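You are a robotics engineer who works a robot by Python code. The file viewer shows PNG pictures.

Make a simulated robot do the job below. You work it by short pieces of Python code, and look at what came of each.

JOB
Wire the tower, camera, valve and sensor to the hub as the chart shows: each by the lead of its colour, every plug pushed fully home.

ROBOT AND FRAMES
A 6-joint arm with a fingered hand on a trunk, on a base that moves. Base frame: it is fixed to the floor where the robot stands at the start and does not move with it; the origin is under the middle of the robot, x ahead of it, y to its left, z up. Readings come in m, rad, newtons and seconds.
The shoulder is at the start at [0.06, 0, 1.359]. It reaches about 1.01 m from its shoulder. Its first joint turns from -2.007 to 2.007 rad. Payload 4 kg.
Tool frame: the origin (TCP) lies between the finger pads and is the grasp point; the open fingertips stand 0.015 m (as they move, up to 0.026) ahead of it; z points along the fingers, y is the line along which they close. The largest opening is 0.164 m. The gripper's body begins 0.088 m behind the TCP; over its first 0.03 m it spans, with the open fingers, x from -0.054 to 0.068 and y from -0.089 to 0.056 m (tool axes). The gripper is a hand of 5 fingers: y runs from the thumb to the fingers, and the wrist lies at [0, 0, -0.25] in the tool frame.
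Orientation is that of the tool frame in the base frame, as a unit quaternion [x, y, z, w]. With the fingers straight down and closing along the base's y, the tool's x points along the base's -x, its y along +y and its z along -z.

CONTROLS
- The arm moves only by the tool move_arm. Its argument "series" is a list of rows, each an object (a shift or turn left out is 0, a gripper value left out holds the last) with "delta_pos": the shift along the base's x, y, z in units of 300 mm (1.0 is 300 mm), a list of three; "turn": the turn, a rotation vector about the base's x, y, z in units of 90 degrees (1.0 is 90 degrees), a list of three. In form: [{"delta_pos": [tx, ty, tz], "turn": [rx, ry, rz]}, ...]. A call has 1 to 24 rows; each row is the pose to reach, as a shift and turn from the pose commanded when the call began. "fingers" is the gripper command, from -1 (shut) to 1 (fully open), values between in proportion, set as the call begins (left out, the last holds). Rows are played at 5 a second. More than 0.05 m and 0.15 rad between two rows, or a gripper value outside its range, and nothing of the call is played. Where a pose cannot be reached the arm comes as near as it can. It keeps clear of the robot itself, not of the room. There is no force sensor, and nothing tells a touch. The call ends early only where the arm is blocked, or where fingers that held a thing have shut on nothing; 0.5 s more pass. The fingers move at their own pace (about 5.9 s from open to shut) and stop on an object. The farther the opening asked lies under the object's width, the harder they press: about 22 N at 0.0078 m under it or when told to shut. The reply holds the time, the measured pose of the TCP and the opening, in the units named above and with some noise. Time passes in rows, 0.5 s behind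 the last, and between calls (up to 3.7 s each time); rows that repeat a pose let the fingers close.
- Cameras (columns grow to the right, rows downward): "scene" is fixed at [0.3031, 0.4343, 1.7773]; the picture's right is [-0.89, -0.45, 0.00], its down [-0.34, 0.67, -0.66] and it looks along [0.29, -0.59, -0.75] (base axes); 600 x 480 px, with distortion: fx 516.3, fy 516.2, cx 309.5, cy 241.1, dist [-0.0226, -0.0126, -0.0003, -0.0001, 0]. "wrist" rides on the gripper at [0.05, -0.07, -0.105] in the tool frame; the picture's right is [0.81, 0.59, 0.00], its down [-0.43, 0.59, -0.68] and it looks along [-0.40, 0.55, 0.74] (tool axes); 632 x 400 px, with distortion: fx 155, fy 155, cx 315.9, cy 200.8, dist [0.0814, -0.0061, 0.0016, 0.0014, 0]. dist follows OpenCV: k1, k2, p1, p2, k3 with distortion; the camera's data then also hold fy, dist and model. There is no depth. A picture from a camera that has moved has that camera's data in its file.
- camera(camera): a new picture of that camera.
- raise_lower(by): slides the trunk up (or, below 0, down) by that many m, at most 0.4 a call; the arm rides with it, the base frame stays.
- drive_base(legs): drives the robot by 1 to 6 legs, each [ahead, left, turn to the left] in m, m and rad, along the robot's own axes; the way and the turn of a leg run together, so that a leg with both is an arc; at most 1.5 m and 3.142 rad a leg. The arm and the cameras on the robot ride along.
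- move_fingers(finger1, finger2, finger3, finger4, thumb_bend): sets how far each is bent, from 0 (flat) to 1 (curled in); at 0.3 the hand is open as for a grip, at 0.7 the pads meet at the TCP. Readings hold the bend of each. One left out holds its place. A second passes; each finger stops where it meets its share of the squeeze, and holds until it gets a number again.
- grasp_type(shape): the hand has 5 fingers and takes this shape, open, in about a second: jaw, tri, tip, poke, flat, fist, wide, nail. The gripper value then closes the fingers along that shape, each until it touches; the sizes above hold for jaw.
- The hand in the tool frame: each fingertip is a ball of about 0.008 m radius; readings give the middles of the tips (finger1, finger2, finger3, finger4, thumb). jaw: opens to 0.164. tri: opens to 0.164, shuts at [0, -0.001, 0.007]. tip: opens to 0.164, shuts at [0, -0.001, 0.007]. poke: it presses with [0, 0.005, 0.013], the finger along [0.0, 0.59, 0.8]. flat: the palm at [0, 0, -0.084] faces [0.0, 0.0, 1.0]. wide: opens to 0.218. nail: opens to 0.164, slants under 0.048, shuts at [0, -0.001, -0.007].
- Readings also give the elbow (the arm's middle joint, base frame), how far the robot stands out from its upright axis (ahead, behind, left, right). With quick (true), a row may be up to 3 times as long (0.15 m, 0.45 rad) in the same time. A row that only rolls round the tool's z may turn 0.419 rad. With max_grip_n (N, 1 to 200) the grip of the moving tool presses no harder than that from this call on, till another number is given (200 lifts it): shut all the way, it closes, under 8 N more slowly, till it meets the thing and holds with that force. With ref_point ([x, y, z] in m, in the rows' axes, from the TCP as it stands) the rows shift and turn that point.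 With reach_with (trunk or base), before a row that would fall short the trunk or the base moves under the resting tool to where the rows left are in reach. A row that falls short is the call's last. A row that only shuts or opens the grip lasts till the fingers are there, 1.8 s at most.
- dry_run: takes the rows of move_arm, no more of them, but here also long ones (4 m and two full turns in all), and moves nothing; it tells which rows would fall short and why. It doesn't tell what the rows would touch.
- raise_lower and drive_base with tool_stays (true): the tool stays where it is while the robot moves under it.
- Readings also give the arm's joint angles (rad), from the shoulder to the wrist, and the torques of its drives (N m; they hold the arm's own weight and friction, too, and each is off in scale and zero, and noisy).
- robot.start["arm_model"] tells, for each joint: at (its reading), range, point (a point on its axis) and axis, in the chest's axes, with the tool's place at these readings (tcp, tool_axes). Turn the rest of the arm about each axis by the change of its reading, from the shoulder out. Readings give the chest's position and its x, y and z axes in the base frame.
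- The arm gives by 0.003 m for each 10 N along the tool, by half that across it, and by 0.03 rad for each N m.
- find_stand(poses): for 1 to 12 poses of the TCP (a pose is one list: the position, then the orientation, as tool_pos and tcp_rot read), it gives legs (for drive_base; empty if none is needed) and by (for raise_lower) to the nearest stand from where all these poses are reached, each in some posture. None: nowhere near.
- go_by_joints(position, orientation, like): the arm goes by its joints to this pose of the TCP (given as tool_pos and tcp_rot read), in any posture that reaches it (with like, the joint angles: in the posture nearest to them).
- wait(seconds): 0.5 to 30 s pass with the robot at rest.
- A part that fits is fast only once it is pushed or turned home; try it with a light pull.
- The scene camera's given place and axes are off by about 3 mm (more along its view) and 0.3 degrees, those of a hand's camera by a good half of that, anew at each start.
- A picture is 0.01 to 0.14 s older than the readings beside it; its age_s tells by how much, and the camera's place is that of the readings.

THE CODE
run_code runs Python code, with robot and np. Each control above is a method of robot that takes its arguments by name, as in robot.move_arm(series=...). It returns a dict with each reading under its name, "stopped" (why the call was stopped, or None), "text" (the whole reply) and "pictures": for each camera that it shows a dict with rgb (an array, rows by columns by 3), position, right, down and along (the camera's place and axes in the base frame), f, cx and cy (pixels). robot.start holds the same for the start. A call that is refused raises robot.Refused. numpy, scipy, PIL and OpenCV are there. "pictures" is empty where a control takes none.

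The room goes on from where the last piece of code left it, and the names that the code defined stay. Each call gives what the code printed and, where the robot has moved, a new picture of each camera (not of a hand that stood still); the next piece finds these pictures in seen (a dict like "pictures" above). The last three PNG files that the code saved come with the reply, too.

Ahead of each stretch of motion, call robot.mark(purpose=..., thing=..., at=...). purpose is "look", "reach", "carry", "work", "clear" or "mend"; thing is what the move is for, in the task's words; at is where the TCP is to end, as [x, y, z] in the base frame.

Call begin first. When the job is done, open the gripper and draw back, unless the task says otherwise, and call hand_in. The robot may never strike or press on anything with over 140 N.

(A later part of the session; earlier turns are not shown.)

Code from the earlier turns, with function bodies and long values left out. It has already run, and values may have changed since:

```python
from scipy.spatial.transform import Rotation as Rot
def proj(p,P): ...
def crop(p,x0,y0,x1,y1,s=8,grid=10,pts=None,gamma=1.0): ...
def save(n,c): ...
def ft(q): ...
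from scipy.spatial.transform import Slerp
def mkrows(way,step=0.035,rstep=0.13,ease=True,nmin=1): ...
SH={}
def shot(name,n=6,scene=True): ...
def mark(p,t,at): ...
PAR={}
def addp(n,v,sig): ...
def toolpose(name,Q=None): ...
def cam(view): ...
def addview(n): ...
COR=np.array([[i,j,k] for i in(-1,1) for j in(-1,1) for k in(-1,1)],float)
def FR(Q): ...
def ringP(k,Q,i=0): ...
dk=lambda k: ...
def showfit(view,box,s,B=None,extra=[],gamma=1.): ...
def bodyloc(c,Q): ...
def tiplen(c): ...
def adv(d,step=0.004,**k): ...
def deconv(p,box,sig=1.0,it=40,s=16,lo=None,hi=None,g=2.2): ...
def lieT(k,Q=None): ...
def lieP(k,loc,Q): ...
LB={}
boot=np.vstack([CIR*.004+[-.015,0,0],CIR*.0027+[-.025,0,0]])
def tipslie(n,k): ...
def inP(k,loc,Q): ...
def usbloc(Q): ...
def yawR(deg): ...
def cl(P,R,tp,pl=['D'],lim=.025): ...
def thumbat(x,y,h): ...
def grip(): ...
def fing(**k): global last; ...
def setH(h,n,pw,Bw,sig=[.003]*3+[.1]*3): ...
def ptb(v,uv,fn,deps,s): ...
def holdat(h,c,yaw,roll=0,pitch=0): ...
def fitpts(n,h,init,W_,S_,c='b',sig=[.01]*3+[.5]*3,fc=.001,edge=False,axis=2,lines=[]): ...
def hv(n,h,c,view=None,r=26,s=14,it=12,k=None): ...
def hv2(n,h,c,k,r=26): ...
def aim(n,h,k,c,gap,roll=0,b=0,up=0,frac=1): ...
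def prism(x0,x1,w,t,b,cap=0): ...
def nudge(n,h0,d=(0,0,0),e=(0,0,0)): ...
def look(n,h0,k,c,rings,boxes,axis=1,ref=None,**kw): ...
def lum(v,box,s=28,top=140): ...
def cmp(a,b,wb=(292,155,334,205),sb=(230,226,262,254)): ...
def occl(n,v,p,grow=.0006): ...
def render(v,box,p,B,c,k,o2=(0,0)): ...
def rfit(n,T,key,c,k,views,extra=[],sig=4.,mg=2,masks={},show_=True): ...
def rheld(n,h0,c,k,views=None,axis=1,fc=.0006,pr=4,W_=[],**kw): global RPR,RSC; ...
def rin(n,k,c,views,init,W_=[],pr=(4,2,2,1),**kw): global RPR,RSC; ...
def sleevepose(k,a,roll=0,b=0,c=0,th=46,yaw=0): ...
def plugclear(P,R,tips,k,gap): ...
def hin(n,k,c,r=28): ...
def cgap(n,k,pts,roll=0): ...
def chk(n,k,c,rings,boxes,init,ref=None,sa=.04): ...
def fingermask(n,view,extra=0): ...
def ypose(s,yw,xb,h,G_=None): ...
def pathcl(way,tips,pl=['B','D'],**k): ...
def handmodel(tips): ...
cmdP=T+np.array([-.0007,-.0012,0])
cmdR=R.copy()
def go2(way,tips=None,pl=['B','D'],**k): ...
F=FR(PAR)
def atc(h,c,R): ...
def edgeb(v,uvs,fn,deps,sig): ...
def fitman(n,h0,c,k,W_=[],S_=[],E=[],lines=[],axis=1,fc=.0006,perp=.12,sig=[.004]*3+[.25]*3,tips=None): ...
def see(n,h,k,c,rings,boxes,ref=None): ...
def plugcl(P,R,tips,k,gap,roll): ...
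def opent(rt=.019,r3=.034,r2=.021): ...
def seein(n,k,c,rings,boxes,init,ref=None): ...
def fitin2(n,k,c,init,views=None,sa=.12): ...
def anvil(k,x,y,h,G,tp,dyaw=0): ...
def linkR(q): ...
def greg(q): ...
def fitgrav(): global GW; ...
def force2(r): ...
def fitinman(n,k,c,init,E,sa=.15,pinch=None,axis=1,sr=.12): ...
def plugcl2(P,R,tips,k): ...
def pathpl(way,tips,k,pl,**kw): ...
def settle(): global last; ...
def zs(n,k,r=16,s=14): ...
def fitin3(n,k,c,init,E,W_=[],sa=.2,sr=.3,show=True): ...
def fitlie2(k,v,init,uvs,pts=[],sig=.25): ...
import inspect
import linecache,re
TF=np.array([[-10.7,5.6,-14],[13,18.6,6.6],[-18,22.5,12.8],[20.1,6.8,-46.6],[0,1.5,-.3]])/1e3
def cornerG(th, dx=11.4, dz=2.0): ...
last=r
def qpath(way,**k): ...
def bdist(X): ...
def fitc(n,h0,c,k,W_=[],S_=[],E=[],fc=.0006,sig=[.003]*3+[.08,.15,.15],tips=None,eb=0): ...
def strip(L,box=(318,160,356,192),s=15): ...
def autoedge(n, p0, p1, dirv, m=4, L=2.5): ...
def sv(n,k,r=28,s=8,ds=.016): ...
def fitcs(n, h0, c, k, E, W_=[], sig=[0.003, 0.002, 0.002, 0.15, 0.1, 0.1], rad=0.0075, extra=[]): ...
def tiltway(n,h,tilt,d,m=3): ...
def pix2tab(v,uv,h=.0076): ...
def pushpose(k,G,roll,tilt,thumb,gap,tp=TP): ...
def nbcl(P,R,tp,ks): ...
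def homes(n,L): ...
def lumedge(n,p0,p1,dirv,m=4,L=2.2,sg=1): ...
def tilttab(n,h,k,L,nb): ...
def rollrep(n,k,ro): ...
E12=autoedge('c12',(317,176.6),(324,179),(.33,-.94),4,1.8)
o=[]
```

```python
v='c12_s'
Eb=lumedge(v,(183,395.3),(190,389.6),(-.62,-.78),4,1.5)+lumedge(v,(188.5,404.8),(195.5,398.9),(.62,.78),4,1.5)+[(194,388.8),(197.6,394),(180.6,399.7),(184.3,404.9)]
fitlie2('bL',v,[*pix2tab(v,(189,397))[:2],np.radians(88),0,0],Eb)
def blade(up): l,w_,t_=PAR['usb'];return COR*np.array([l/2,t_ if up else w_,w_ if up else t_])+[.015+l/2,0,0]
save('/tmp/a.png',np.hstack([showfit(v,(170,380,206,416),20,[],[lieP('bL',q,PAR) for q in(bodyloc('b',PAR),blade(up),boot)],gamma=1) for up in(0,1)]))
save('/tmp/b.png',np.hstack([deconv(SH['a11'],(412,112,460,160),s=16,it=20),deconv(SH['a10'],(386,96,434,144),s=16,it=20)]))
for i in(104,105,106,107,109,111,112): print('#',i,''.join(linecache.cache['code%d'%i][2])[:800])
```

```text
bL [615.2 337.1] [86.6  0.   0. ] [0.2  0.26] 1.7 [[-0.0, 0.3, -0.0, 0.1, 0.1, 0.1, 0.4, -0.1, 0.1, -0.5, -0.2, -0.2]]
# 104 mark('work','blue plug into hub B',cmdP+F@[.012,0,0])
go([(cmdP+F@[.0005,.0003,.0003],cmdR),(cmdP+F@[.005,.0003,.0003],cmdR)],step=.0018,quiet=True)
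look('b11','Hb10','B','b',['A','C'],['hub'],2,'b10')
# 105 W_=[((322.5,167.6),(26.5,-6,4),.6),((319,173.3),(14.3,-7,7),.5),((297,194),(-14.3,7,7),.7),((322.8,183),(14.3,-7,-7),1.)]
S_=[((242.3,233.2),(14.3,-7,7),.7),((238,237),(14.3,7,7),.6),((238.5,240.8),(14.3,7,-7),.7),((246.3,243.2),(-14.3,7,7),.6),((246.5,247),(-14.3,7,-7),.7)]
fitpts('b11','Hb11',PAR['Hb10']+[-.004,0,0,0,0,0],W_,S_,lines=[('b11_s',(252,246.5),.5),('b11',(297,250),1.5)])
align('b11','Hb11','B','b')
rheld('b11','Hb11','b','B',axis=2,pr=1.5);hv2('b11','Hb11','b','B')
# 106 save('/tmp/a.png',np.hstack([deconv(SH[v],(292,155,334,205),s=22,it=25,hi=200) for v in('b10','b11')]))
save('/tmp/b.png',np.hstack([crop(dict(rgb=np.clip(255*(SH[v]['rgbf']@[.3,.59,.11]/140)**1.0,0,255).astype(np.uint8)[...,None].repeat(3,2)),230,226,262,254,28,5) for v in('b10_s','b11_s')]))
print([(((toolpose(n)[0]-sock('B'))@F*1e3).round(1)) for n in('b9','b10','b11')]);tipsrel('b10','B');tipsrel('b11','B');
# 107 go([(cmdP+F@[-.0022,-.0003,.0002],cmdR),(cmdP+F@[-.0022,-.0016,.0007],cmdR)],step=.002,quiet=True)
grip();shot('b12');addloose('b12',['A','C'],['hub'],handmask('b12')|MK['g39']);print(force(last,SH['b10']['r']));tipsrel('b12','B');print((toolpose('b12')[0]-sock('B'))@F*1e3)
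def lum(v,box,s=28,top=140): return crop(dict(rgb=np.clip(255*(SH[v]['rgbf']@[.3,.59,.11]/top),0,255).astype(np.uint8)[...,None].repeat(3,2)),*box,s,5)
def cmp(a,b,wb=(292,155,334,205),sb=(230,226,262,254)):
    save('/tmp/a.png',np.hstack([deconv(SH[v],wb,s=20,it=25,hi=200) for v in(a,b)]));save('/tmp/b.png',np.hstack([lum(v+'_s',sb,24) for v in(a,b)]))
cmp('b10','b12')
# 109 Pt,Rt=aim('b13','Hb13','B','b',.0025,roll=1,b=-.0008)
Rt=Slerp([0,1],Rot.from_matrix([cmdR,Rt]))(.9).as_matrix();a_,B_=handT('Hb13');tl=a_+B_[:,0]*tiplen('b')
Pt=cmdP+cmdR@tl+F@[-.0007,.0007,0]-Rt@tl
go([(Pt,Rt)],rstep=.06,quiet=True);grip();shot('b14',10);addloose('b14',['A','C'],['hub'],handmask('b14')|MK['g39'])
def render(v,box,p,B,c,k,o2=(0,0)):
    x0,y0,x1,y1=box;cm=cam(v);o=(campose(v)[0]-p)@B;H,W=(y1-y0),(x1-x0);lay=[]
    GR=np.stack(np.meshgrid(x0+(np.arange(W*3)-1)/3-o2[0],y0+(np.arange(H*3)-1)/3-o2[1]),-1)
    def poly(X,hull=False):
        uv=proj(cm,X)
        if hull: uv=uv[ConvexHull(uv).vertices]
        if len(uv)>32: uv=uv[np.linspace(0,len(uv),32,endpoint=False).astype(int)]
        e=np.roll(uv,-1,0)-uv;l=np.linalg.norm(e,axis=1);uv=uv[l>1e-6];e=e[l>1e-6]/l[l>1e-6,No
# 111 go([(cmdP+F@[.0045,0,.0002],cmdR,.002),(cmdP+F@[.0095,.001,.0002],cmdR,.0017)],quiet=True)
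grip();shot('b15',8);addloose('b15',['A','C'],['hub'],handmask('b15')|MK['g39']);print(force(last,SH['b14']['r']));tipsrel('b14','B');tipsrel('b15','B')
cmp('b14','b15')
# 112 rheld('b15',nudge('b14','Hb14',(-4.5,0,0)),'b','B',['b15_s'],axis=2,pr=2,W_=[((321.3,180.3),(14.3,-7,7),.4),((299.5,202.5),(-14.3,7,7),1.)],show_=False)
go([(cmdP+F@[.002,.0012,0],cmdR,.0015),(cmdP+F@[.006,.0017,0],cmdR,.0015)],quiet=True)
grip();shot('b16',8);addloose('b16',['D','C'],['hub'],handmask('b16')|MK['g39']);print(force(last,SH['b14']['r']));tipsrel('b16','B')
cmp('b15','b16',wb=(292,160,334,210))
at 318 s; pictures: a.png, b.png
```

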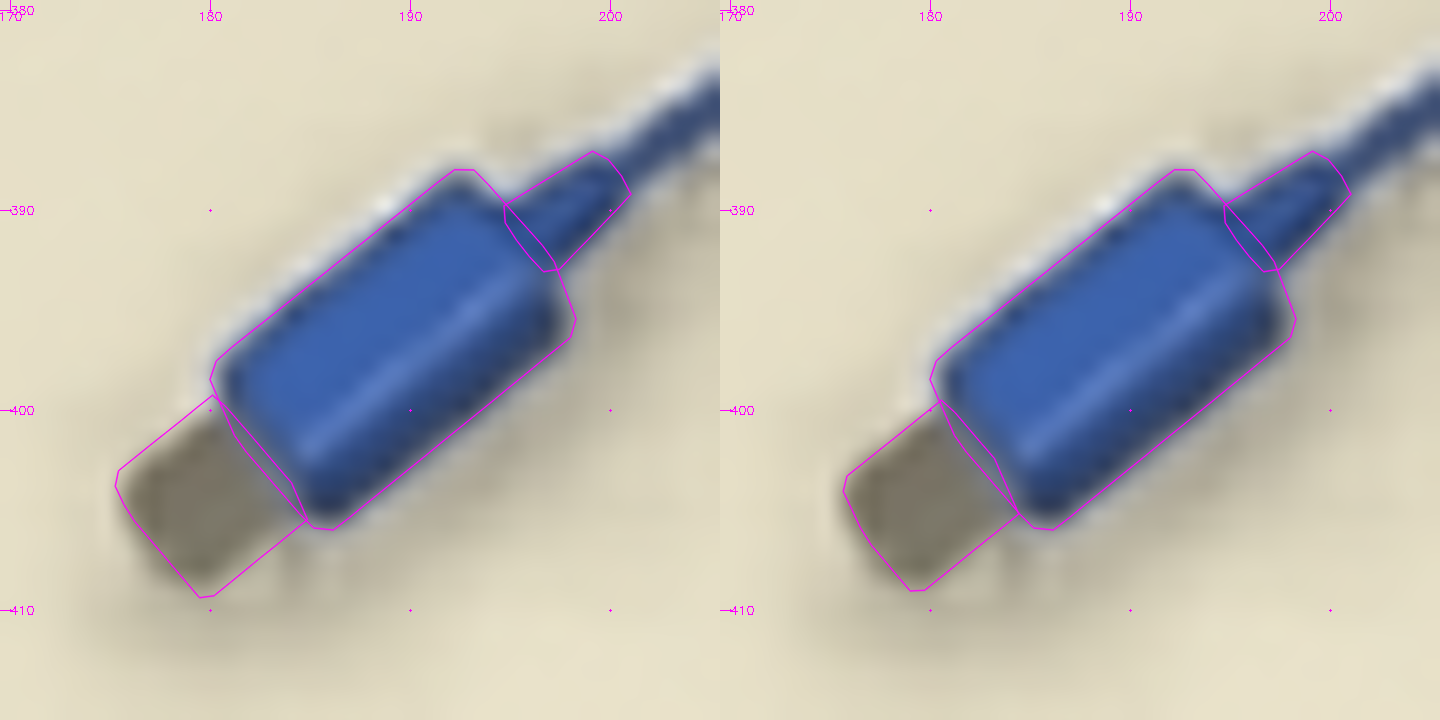

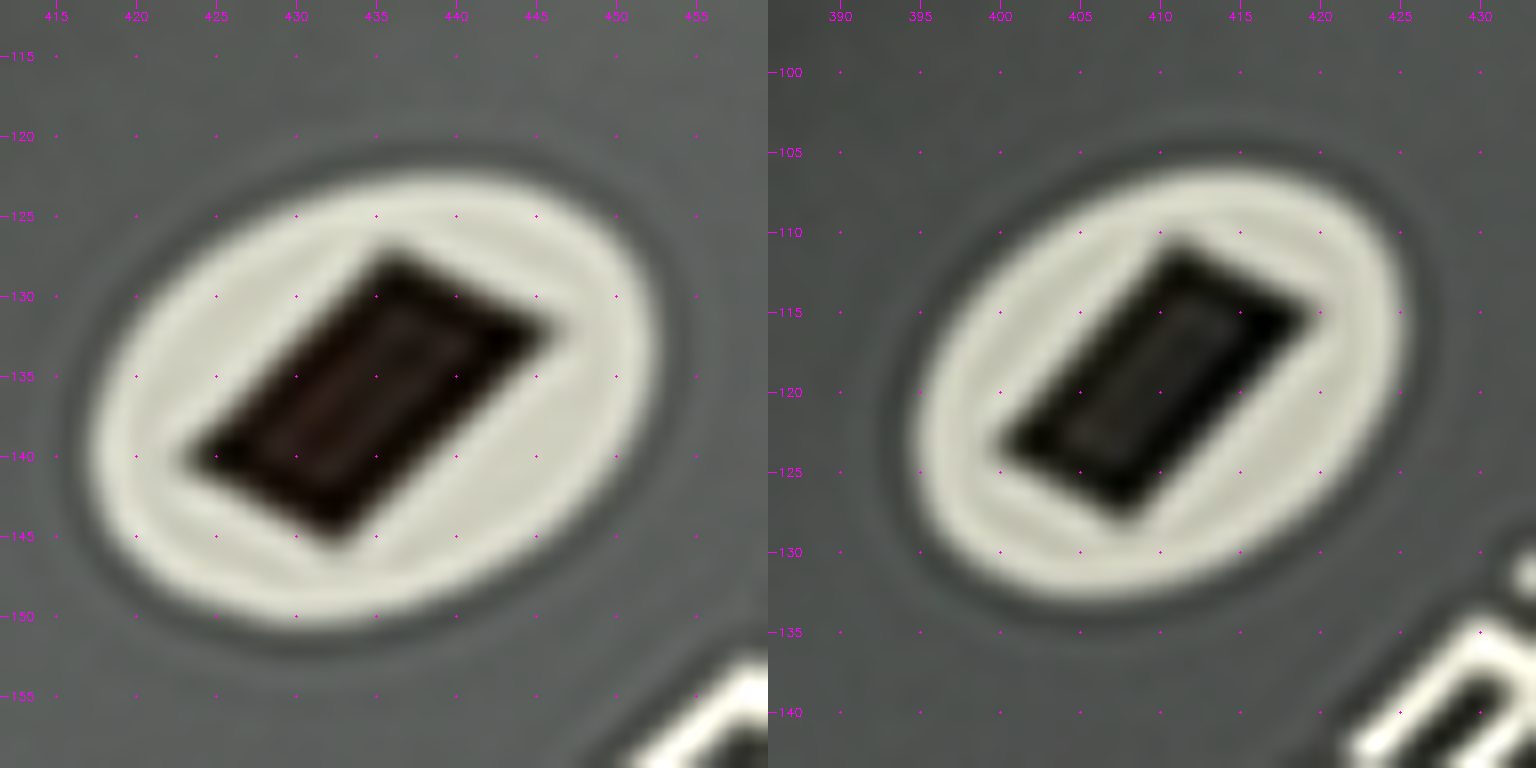

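```python
Gp=cornerG(44,9.5,2.2);Pg,Rg_=anvil('bL',-.0148,.0162,.0108,Gp,TF)
sl=Slerp([0,1],Rot.from_matrix([cmdR,Rg_]))
R1=Rot.from_rotvec(F[:,1]*np.radians(6)).as_matrix()@cmdR
w1=(cmdP+F@[-.009,-.004,.022],R1,.012)
way=[w1,(ft([.735,.05,.965]),Rot.from_rotvec(F[:,1]*np.radians(6)).as_matrix()@sl(.25).as_matrix()),(ft([.65,.25,.935]),sl(.85).as_matrix()),(Pg+[0,0,.027],Rg_)]
to=opent(.019,.035,.0225);addp('IC',[.001,0,0,np.radians(31)],.1);print(nbcl(*toolpose('c12'),to,'BD'),nbcl(*toolpose('c12'),opent(.014,.035,.0225),'BD'))
pathpl([w1[:2]],to,'C',['B','D'],step=.006);pathcl(way,to,['A','B','D'],step=.04,rstep=.11)
P_,R_=mkrows(way,step=.04,rstep=.11)
for i in range(7): print(nbcl(P_[i],R_[i].as_matrix(),to,'ABD'))
```

```text
{'B': [(-3.2, 'th'), (2.7, 'th')], 'D': [(1.1, 'f3'), (-5.3, 'f3')]} {'B': [(-0.1, 'th'), (5.2, 'th')], 'D': [(1.1, 'f3'), (-5.3, 'f3')]}
0 {'f1': -0.2, 'f2': 9.0, 'f3': 4.2, 'f4': 7.2, 'th': 13.8} {'hub': (7.8, 'f2'), 'plugB': (-3.2, 'th'), 'plugD': (-2.6, 'f3')}
1 {'f1': 5.3, 'f2': 14.0, 'f3': 4.1, 'f4': 12.3, 'th': 15.6} {'hub': (9.7, 'f2'), 'plugB': (2.5, 'th'), 'plugD': (-1.0, 'f3')}
2 {'f1': 11.1, 'f2': 19.0, 'f3': 6.4, 'f4': 17.5, 'th': 17.5} {'hub': (11.6, 'f2'), 'plugB': (8.0, 'th'), 'plugD': (-0.0, 'f3')}
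3 {'f1': 16.9, 'f2': 24.1, 'f3': 10.4, 'f4': 23.1, 'th': 19.5} {'hub': (13.6, 'f2'), 'plugB': (13.5, 'th'), 'plugD': (3.0, 'f3')}
4 {'f1': 19.8, 'f2': 26.6, 'f3': 12.7, 'f4': 26.1, 'th': 20.8} {'hub': (14.5, 'f2'), 'plugD': (5.2, 'f3')}
5 rows min [ 0.48 -0.05  0.    1.89  0.69  0.23  0.04] max [ 0.5  -0.03  0.    1.97  1.27  0.37  0.62] maxstep 0.18 err 0.0
{'hub': (8.8, 'f2', 0), 'plugB': (1.4, 'th', 0), 'plugD': (-2.0, 'f3', 0), 'table': (12.7, 'th', 18)}
19 rows min [ 0.06 -0.17  0.    1.89  0.75  0.23 -0.84] max [ 0.53 -0.03  0.    1.97  1.27  1.06  0.56] maxstep 0.29 err 0.0
{'A': [(42.2, 'th'), (40.0, 'th')], 'B': [(2.9, 'th'), (10.0, 'th')], 'D': [(4.2, 'f3'), (-1.1, 'f3')]}
{'A': [(50.3, 'th'), (51.1, 'th')], 'B': [(13.6, 'th'), (21.8, 'th')], 'D': [(7.8, 'f3'), (6.8, 'f3')]}
{'A': [(56.8, 'th'), (59.0, 'th')], 'B': [(21.0, 'th'), (28.8, 'th')], 'D': [(16.4, 'f3'), (16.9, 'f3')]}
{'A': [(53.8, 'th'), (57.9, 'th')], 'B': [(32.0, 'th'), (32.6, 'th')], 'D': [(34.6, 'f3'), (33.9, 'f3')]}
{'A': [(52.7, 'th'), (51.1, 'th')], 'B': [(41.6, 'f3'), (44.4, 'th')], 'D': [(56.9, 'f3'), (56.2, 'f3')]}
{'A': [(61.1, 'th'), (49.1, 'th')], 'B': [(45.8, 'f3'), (41.3, 'f3')], 'D': [(79.4, 'f3'), (77.3, 'f3')]}
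{'A': [(58.3, 'f3'), (51.5, 'th')], 'B': [(51.8, 'f3'), (45.1, 'f3')], 'D': [(97.3, 'f3'), (91.9, 'f3')]}
at 318 s; pictures: none, as the robot has not moved
```

```python
to=opent(.007,.031,.0225);print(nbcl(*toolpose('c12'),to,'BD'),plugcl2(*toolpose('c12'),to,'C'))
w1=(cmdP+F@[-.008,-.003,.022],R1,.012);way[0]=w1;pathpl([w1[:2]],to,'C',[],step=.006)
mark('clear','red plug in hub socket C',w1[0])
fing(thumb_bend=.70,finger3=.59,finger2=.635)
mark('reach','blue plug for the camera',Pg)
go2(way,step=.04,rstep=.11)
shot('d0');addview('d0')
fing(thumb_bend=.785,finger3=.575)
shot('d1');addview('d1');LB['bL']=[];tipslie('d1','bL')
def lvb(v,r=26,s=14):
    x,y=proj(cam(v),lieP('bL',np.array([.006,0,0]),PAR))[0].astype(int);box=(x-r,y-r,x+r,y+r)
    return np.hstack([deconv(SH[v],box,s=s,it=12 if not v.endswith('_s') else 2),showfit(v,box,s,[],[lieP('bL',q,PAR) for q in(bodyloc('b',PAR),blade(1),boot)],gamma=.8)])
save('/tmp/a.png',np.vstack([lvb('d0'),lvb('d1')]))
homes('d1_s',[('A','y',5),('B','b',0),('C','r',31),('D','g',20),('valve','g',42)])
```

```text
{'B': [(5.4, 'th'), (9.7, 'th')], 'D': [(2.7, 'f3'), (-3.0, 'f3')]} {'f1': -2.6, 'f2': 7.1, 'f3': 1.4, 'f4': 3.4, 'th': 3.3}
0 {'f1': 0.9, 'f2': 9.9, 'f3': -0.1, 'f4': 8.1, 'th': 5.1} {'hub': (8.0, 'f2')}
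1 {'f1': 8.3, 'f2': 16.4, 'f3': 1.4, 'f4': 14.8, 'th': 7.8} {'hub': (10.2, 'f2')}
2 {'f1': 16.0, 'f2': 23.0, 'f3': 6.9, 'f4': 21.8, 'th': 11.8} {'hub': (12.4, 'f2')}
3 {'f1': 19.8, 'f2': 26.3, 'f3': 10.3, 'f4': 25.7, 'th': 14.4} {'hub': (13.5, 'f2')}
4 rows min [ 0.48 -0.05  0.    1.88  0.68  0.23  0.04] max [ 0.49 -0.03  0.    1.97  1.27  0.36  0.63] maxstep 0.22 err 0.0
t 319.7 None bend [0.82, 0.63, 0.57, 1.0, 0.71] f3 [-20.1  27.    8.6] r33.7 th [-0.1 -6.8  6.1] d39.4
19 rows min [ 0.06 -0.17  0.    1.88  0.74  0.24 -0.84] max [ 0.53 -0.03  0.    1.98  1.26  1.06  0.57] maxstep 0.3 err 0.0
 rows 19 err mm uvz [-0.5 -0.8 -1.3] mrad [-2.5 -1.1 -2. ]
t 325.1 None bend [0.83, 0.63, 0.57, 1.0, 0.74] f3 [-19.7  27.7   5.7] r34.0 th [-0.2  0.5 -0.2] d34.0
tips in plug f1,f2,f3,th [[-29.7, 8.1, 35.6], [3.3, 14.4, 39.5], [-10.6, -16.2, 33.0], [-16.2, 17.0, 28.4]]
at 325 s; pictures: scene, wrist, a.png, b.png
```

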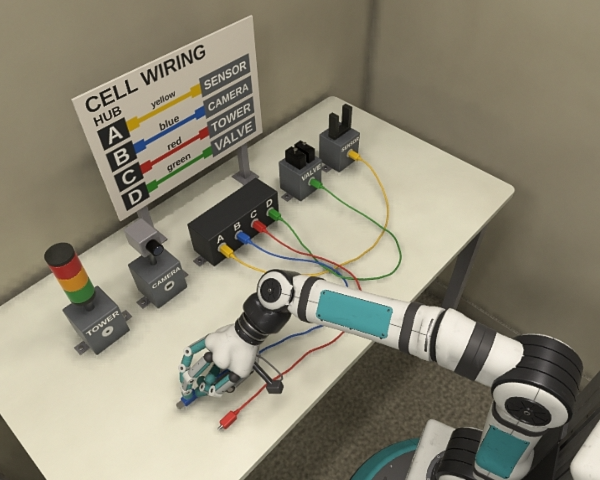

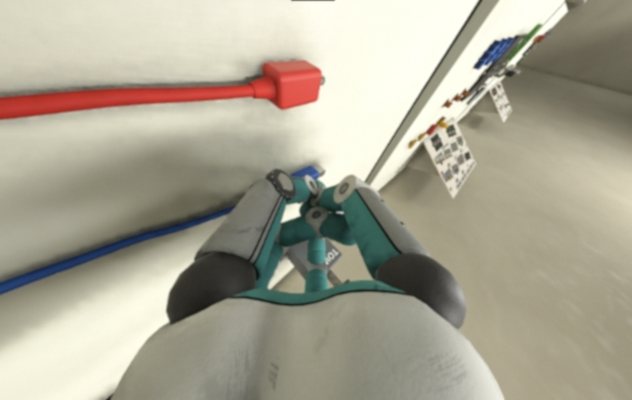

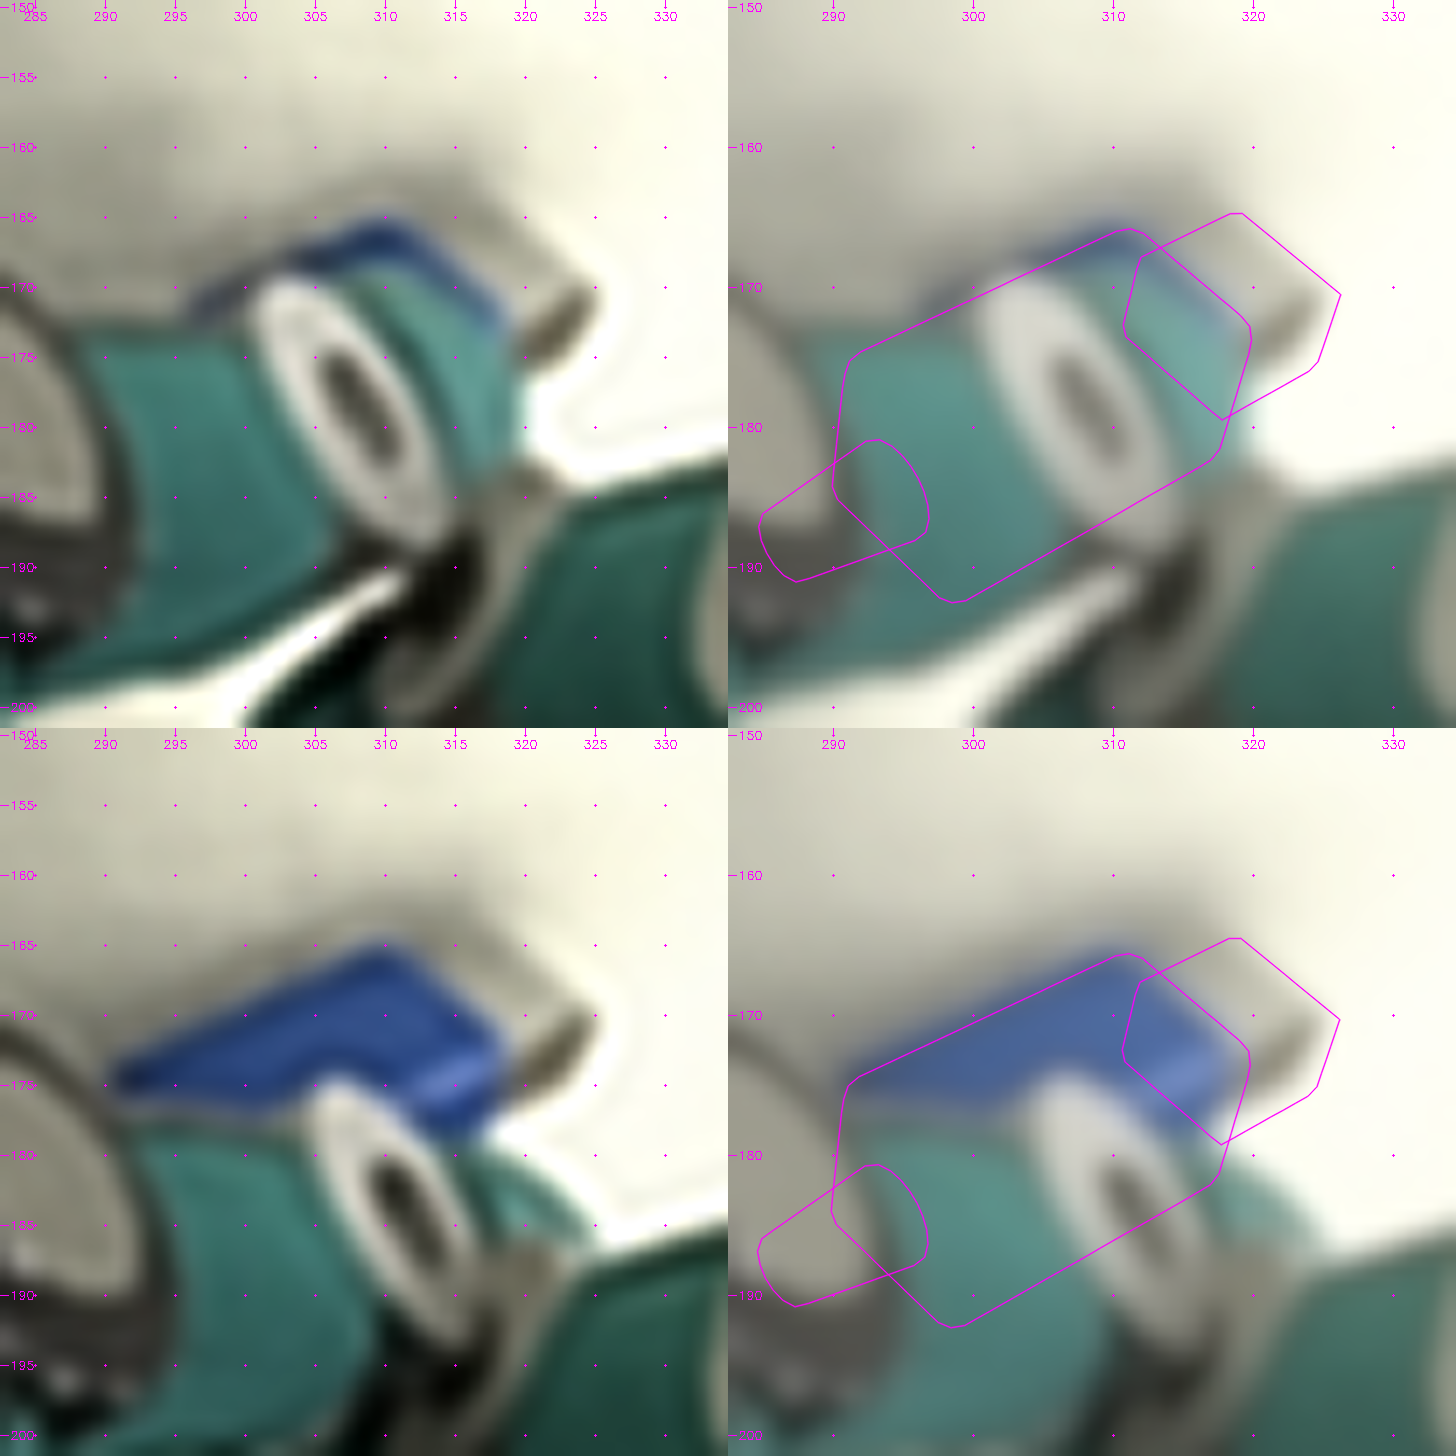

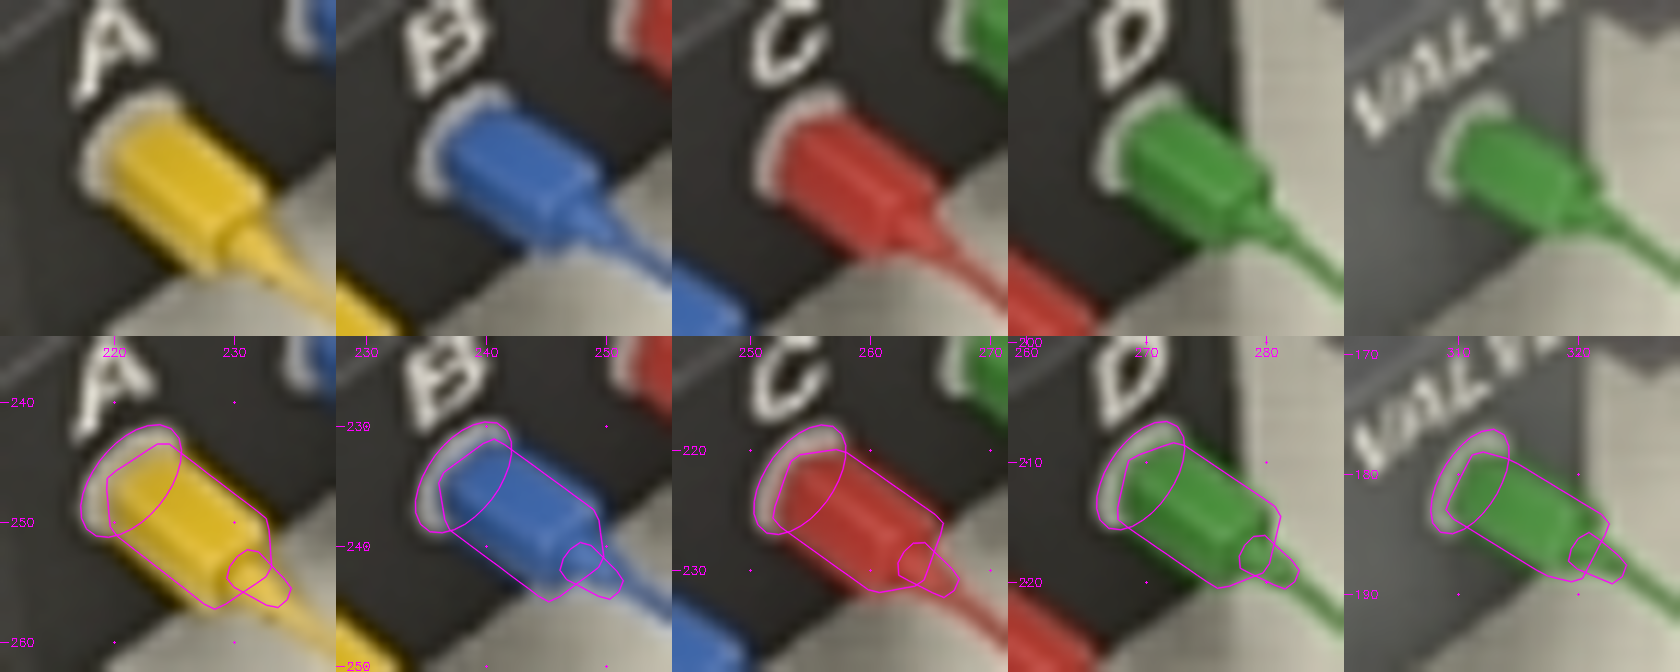

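```python
Eb=lumedge('d1',(294,172.3),(307,165.6),(-.45,-.89),5,1.8)+lumedge('d1',(312.5,165.8),(317,170),(.68,-.73),3,1.8)+lumedge('d1',(317.8,177.8),(317.8,177.9),(1,.3),1,1.5)
Ls=PAR['LbL'].copy();fitlie2('bL','d1',Ls,Eb,sig=.35);PAR['LbL'][2]=(PAR['LbL'][2]+Ls[2])/2;tipslie('d1','bL');im0=lvb('d1')
p,B=lieT('bL');T,R=toolpose('d1');th_=(np.array(last['fingertips'][4])+[0,.0012,.0002])/2
d=np.array([-.0148,.0160,.0030])-(T+R@th_-p)@B;print(d*1e3,((T+R@np.array(last['fingertips'][2])-p)@B+d)*1e3)
assert np.abs(d[:2]).max()<.007
go2([(cmdP+B@(d*[1,1,.45]),cmdR),(cmdP+B@d,cmdR)],step=.009);grip()
shot('d2');addview('d2');tipslie('d2','bL');print(force2(last),force2(SH['d1']['r']))
save('/tmp/a.png',np.vstack([im0,lvb('d2')]))
```

```text
bL [612.8 334.7] [86. -0.  0.] [0.29 0.44] 2.3 [[-0.3, 0.3, 0.1, 0.7, -0.2, 0.3, -0.3, -0.4, 0.6]]
tips in plug f1,f2,f3,th [[-27.2, 5.7, 35.6], [5.7, 12.2, 39.5], [-8.0, -18.5, 33.0], [-13.7, 14.7, 28.4]]
[ -1.41715227   1.50165658 -25.4896151 ] [ -9.41949269 -16.98990061   7.5043422 ]
3 rows min [ 0.05 -0.1   0.    1.94  0.85  1.   -0.9 ] max [ 0.06 -0.09  0.    1.99  0.89  1.03 -0.84] maxstep 0.02 err 0.0
 rows 3 err mm uvz [ 0.1 -0.4  0.7] mrad [-1.8 -2.9  0.5]
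bend [0.83, 0.63, 0.57, 1.0, 0.75] f3 [-19.7  27.7   5.7] r34.0 th [-0.2  0.5 -0.2] d34.0
tips in plug f1,f2,f3,th [[-28.1, 6.8, 12.0], [4.8, 13.2, 15.8], [-9.0, -17.5, 9.2], [-14.7, 15.7, 4.7]]
[ 0.  -0.8  0.7] [-0.1  0.6 -0.6]
at 326 s; pictures: scene, wrist, a.png
```

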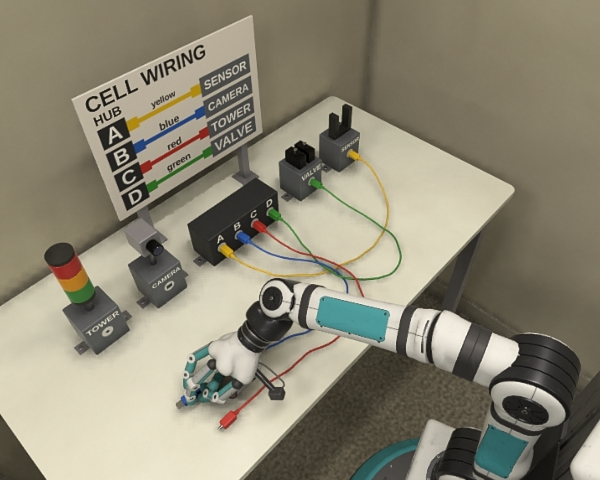

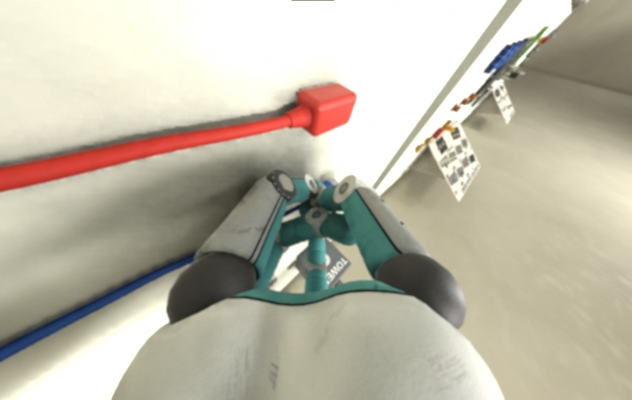

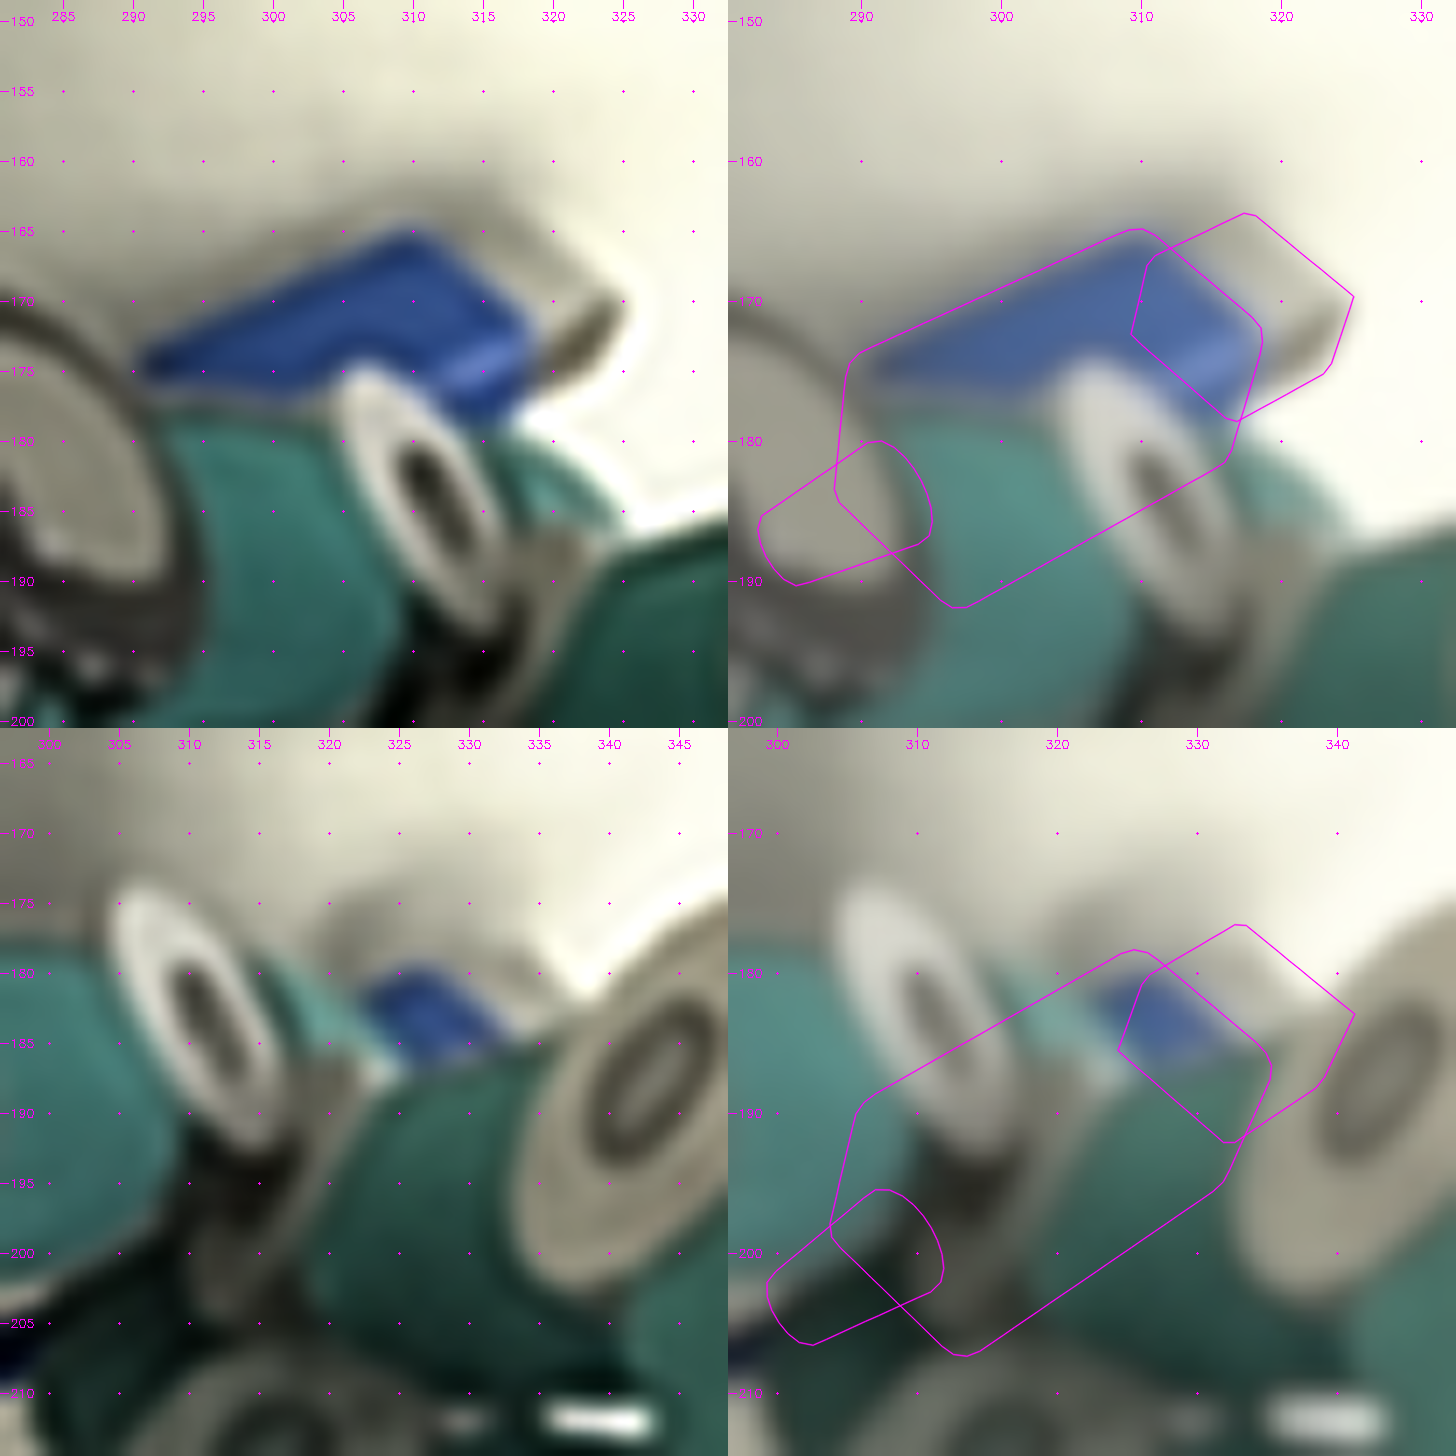

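```python
import inspect
import linecache,re
ks=sorted([k for k in linecache.cache if re.fullmatch(r'code\d+',k)],key=lambda s:int(s[4:]))
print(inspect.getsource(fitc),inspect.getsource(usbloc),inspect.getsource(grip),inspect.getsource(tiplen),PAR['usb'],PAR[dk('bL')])
save('/tmp/a.png',np.vstack([lvb('d2'),lvb('d2_s',r=20,s=18)[:, :728*2] if 0 else lvb('d1')]))
save('/tmp/b.png',lvb('d2_s',r=24,s=16))
save('/tmp/c.png',np.hstack([SH['d2']['rgb'],SH['d2_s']['rgb'][40:440]]))
```

```text
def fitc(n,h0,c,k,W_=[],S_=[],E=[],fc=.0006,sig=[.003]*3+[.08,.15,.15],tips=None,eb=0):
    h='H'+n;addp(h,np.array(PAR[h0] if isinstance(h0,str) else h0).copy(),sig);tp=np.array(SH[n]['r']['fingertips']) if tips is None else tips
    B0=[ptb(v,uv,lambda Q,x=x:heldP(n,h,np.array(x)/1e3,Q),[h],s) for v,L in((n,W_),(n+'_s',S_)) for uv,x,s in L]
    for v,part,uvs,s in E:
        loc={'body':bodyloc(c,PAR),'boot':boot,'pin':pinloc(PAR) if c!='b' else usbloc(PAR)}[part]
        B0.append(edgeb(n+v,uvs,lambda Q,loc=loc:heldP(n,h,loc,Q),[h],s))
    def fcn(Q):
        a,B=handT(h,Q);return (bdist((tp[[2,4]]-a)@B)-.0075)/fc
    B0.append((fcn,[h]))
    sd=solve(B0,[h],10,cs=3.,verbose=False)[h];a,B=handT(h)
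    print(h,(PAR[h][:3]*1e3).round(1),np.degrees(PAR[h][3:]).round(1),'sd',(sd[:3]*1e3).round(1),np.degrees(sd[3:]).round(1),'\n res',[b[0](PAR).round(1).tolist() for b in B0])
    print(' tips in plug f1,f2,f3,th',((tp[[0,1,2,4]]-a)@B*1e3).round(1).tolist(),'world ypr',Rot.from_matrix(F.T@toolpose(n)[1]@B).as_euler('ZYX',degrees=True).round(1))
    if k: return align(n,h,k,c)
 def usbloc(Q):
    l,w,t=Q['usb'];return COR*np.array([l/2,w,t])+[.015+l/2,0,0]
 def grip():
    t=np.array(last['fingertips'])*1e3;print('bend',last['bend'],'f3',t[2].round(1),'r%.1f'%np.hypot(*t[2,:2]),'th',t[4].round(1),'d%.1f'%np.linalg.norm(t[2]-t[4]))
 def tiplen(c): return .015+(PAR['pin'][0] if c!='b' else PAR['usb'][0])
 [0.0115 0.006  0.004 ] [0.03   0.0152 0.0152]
at 326 s; pictures: a.png, b.png, c.png
```

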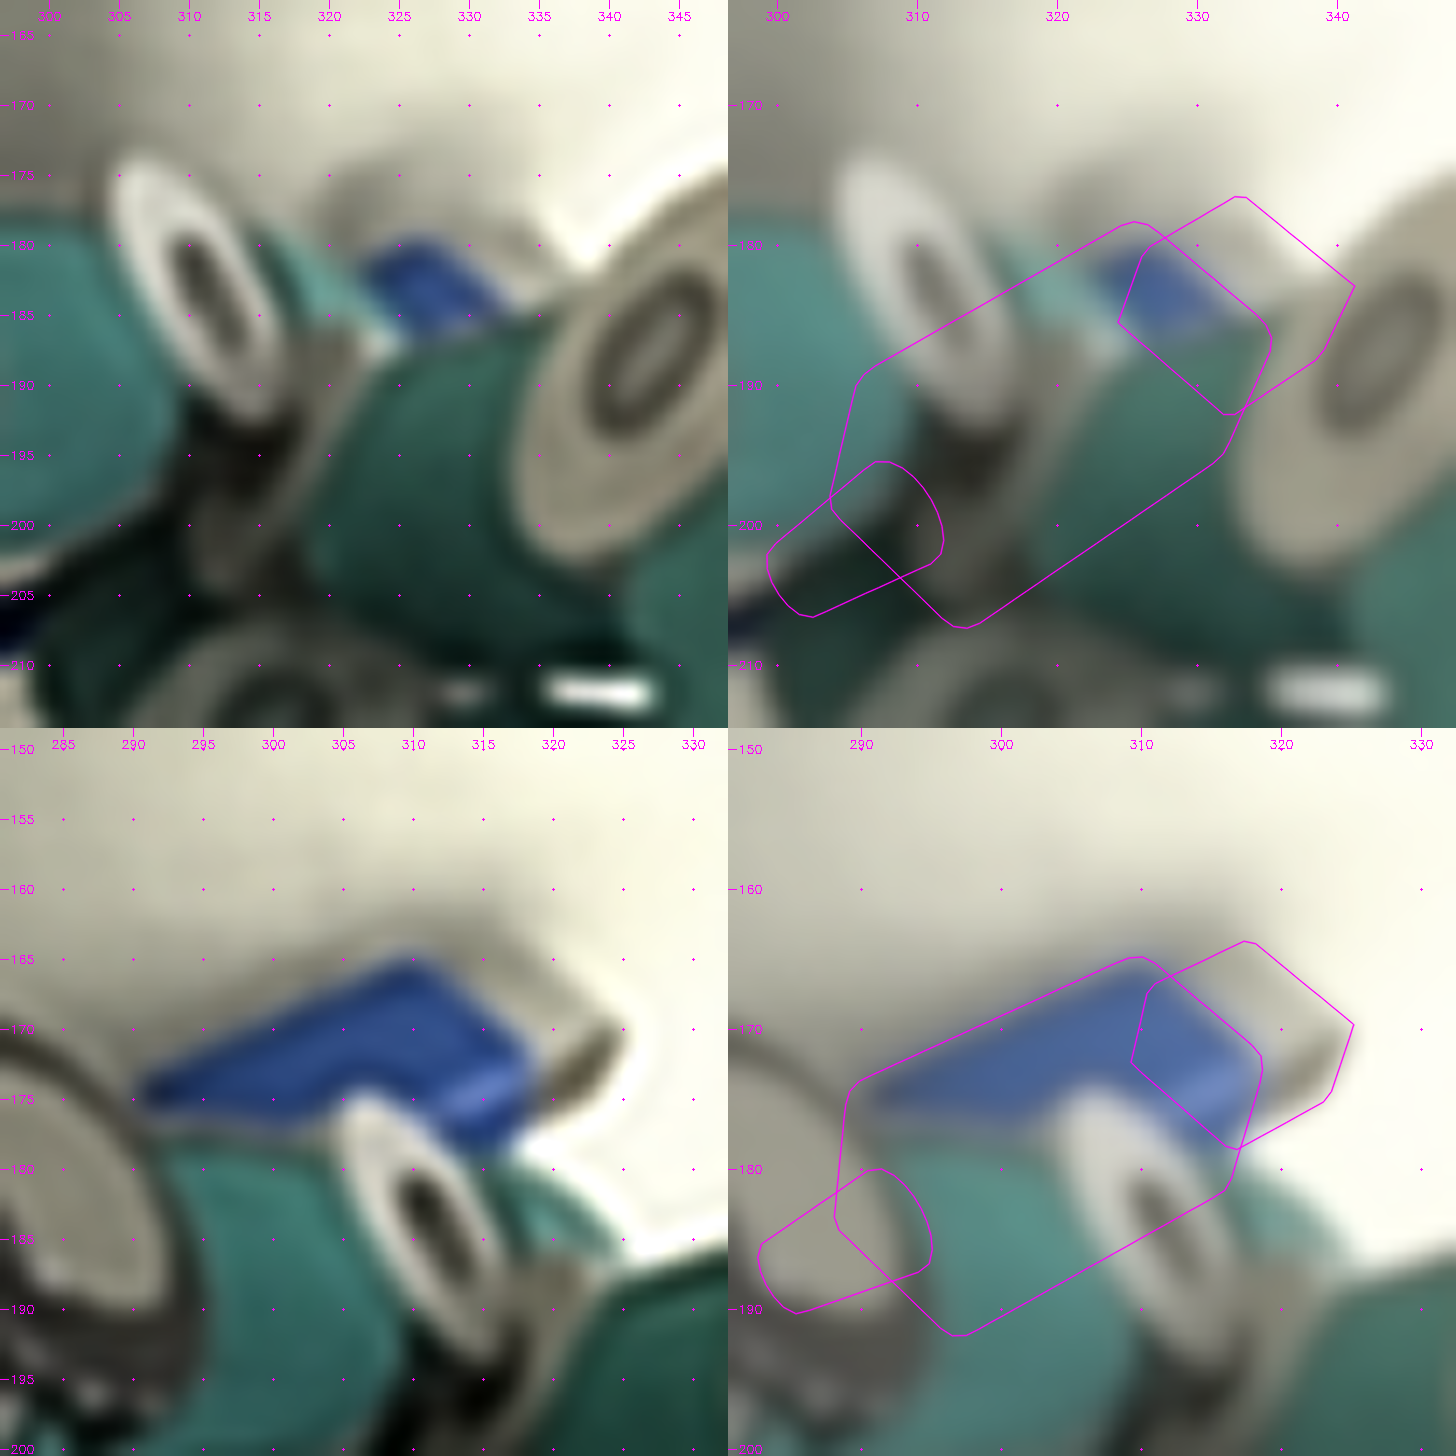

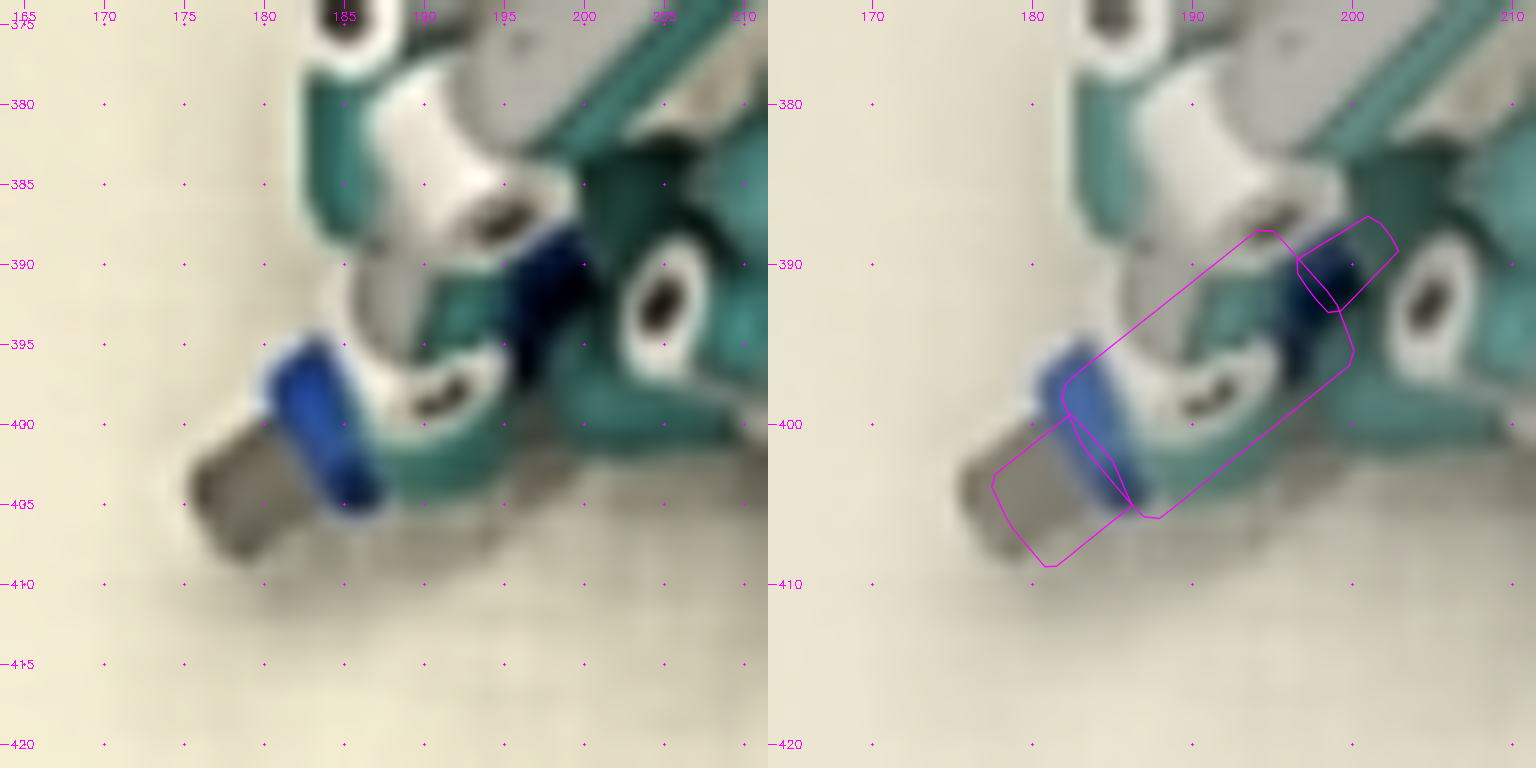

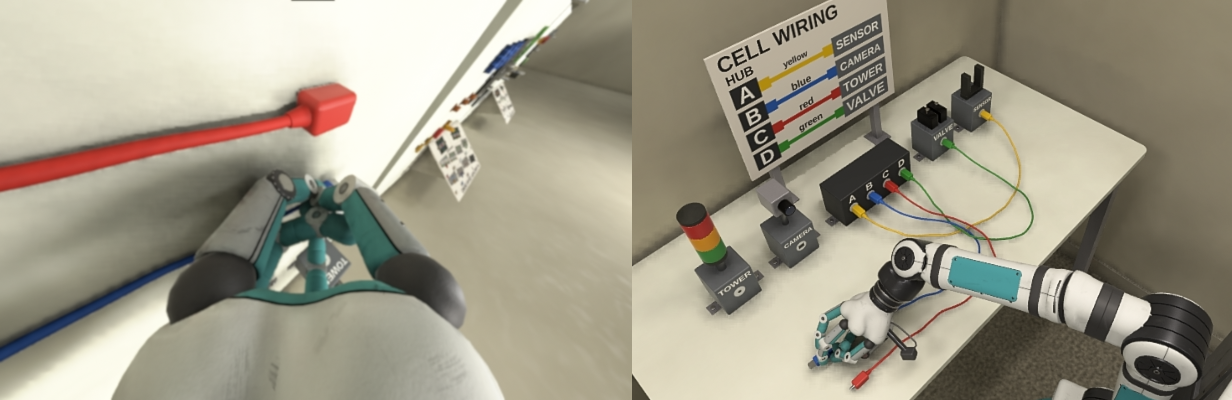

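```python
p,B=lieT('bL'); go2([(cmdP+B@[0,-.0008,-.0015],cmdR)])
fing(finger3=.69)
shot('d3');addview('d3');tipslie('d3','bL');print(force2(last),force2(SH['d2']['r']))
save('/tmp/a.png',np.vstack([lvb('d3'),lvb('d3_s')]))
```

```text
1 rows min [ 0.06 -0.1   0.    1.99  0.88  0.99 -0.9 ] max [ 0.06 -0.09  0.    1.99  0.89  1.   -0.9 ] maxstep 0.01 err 0.0
 rows 1 err mm uvz [-0.1  0.4  0.2] mrad [-3.5 -2.6 -2.8]
t 327.9 None bend [0.83, 0.63, 0.58, 1.0, 0.78] f3 [-17.1  23.2  12.1] r28.8 th [ 0.3  1.8 -0.2] d30.2
tips in plug f1,f2,f3,th [[-29.0, 6.1, 10.3], [4.9, 13.0, 14.7], [-4.8, -13.7, 2.1], [-13.7, 15.1, 4.6]]
[-0.6  0.8 -2.9] [ 0.  -0.8  0.7]
at 328 s; pictures: scene, wrist, a.png
```

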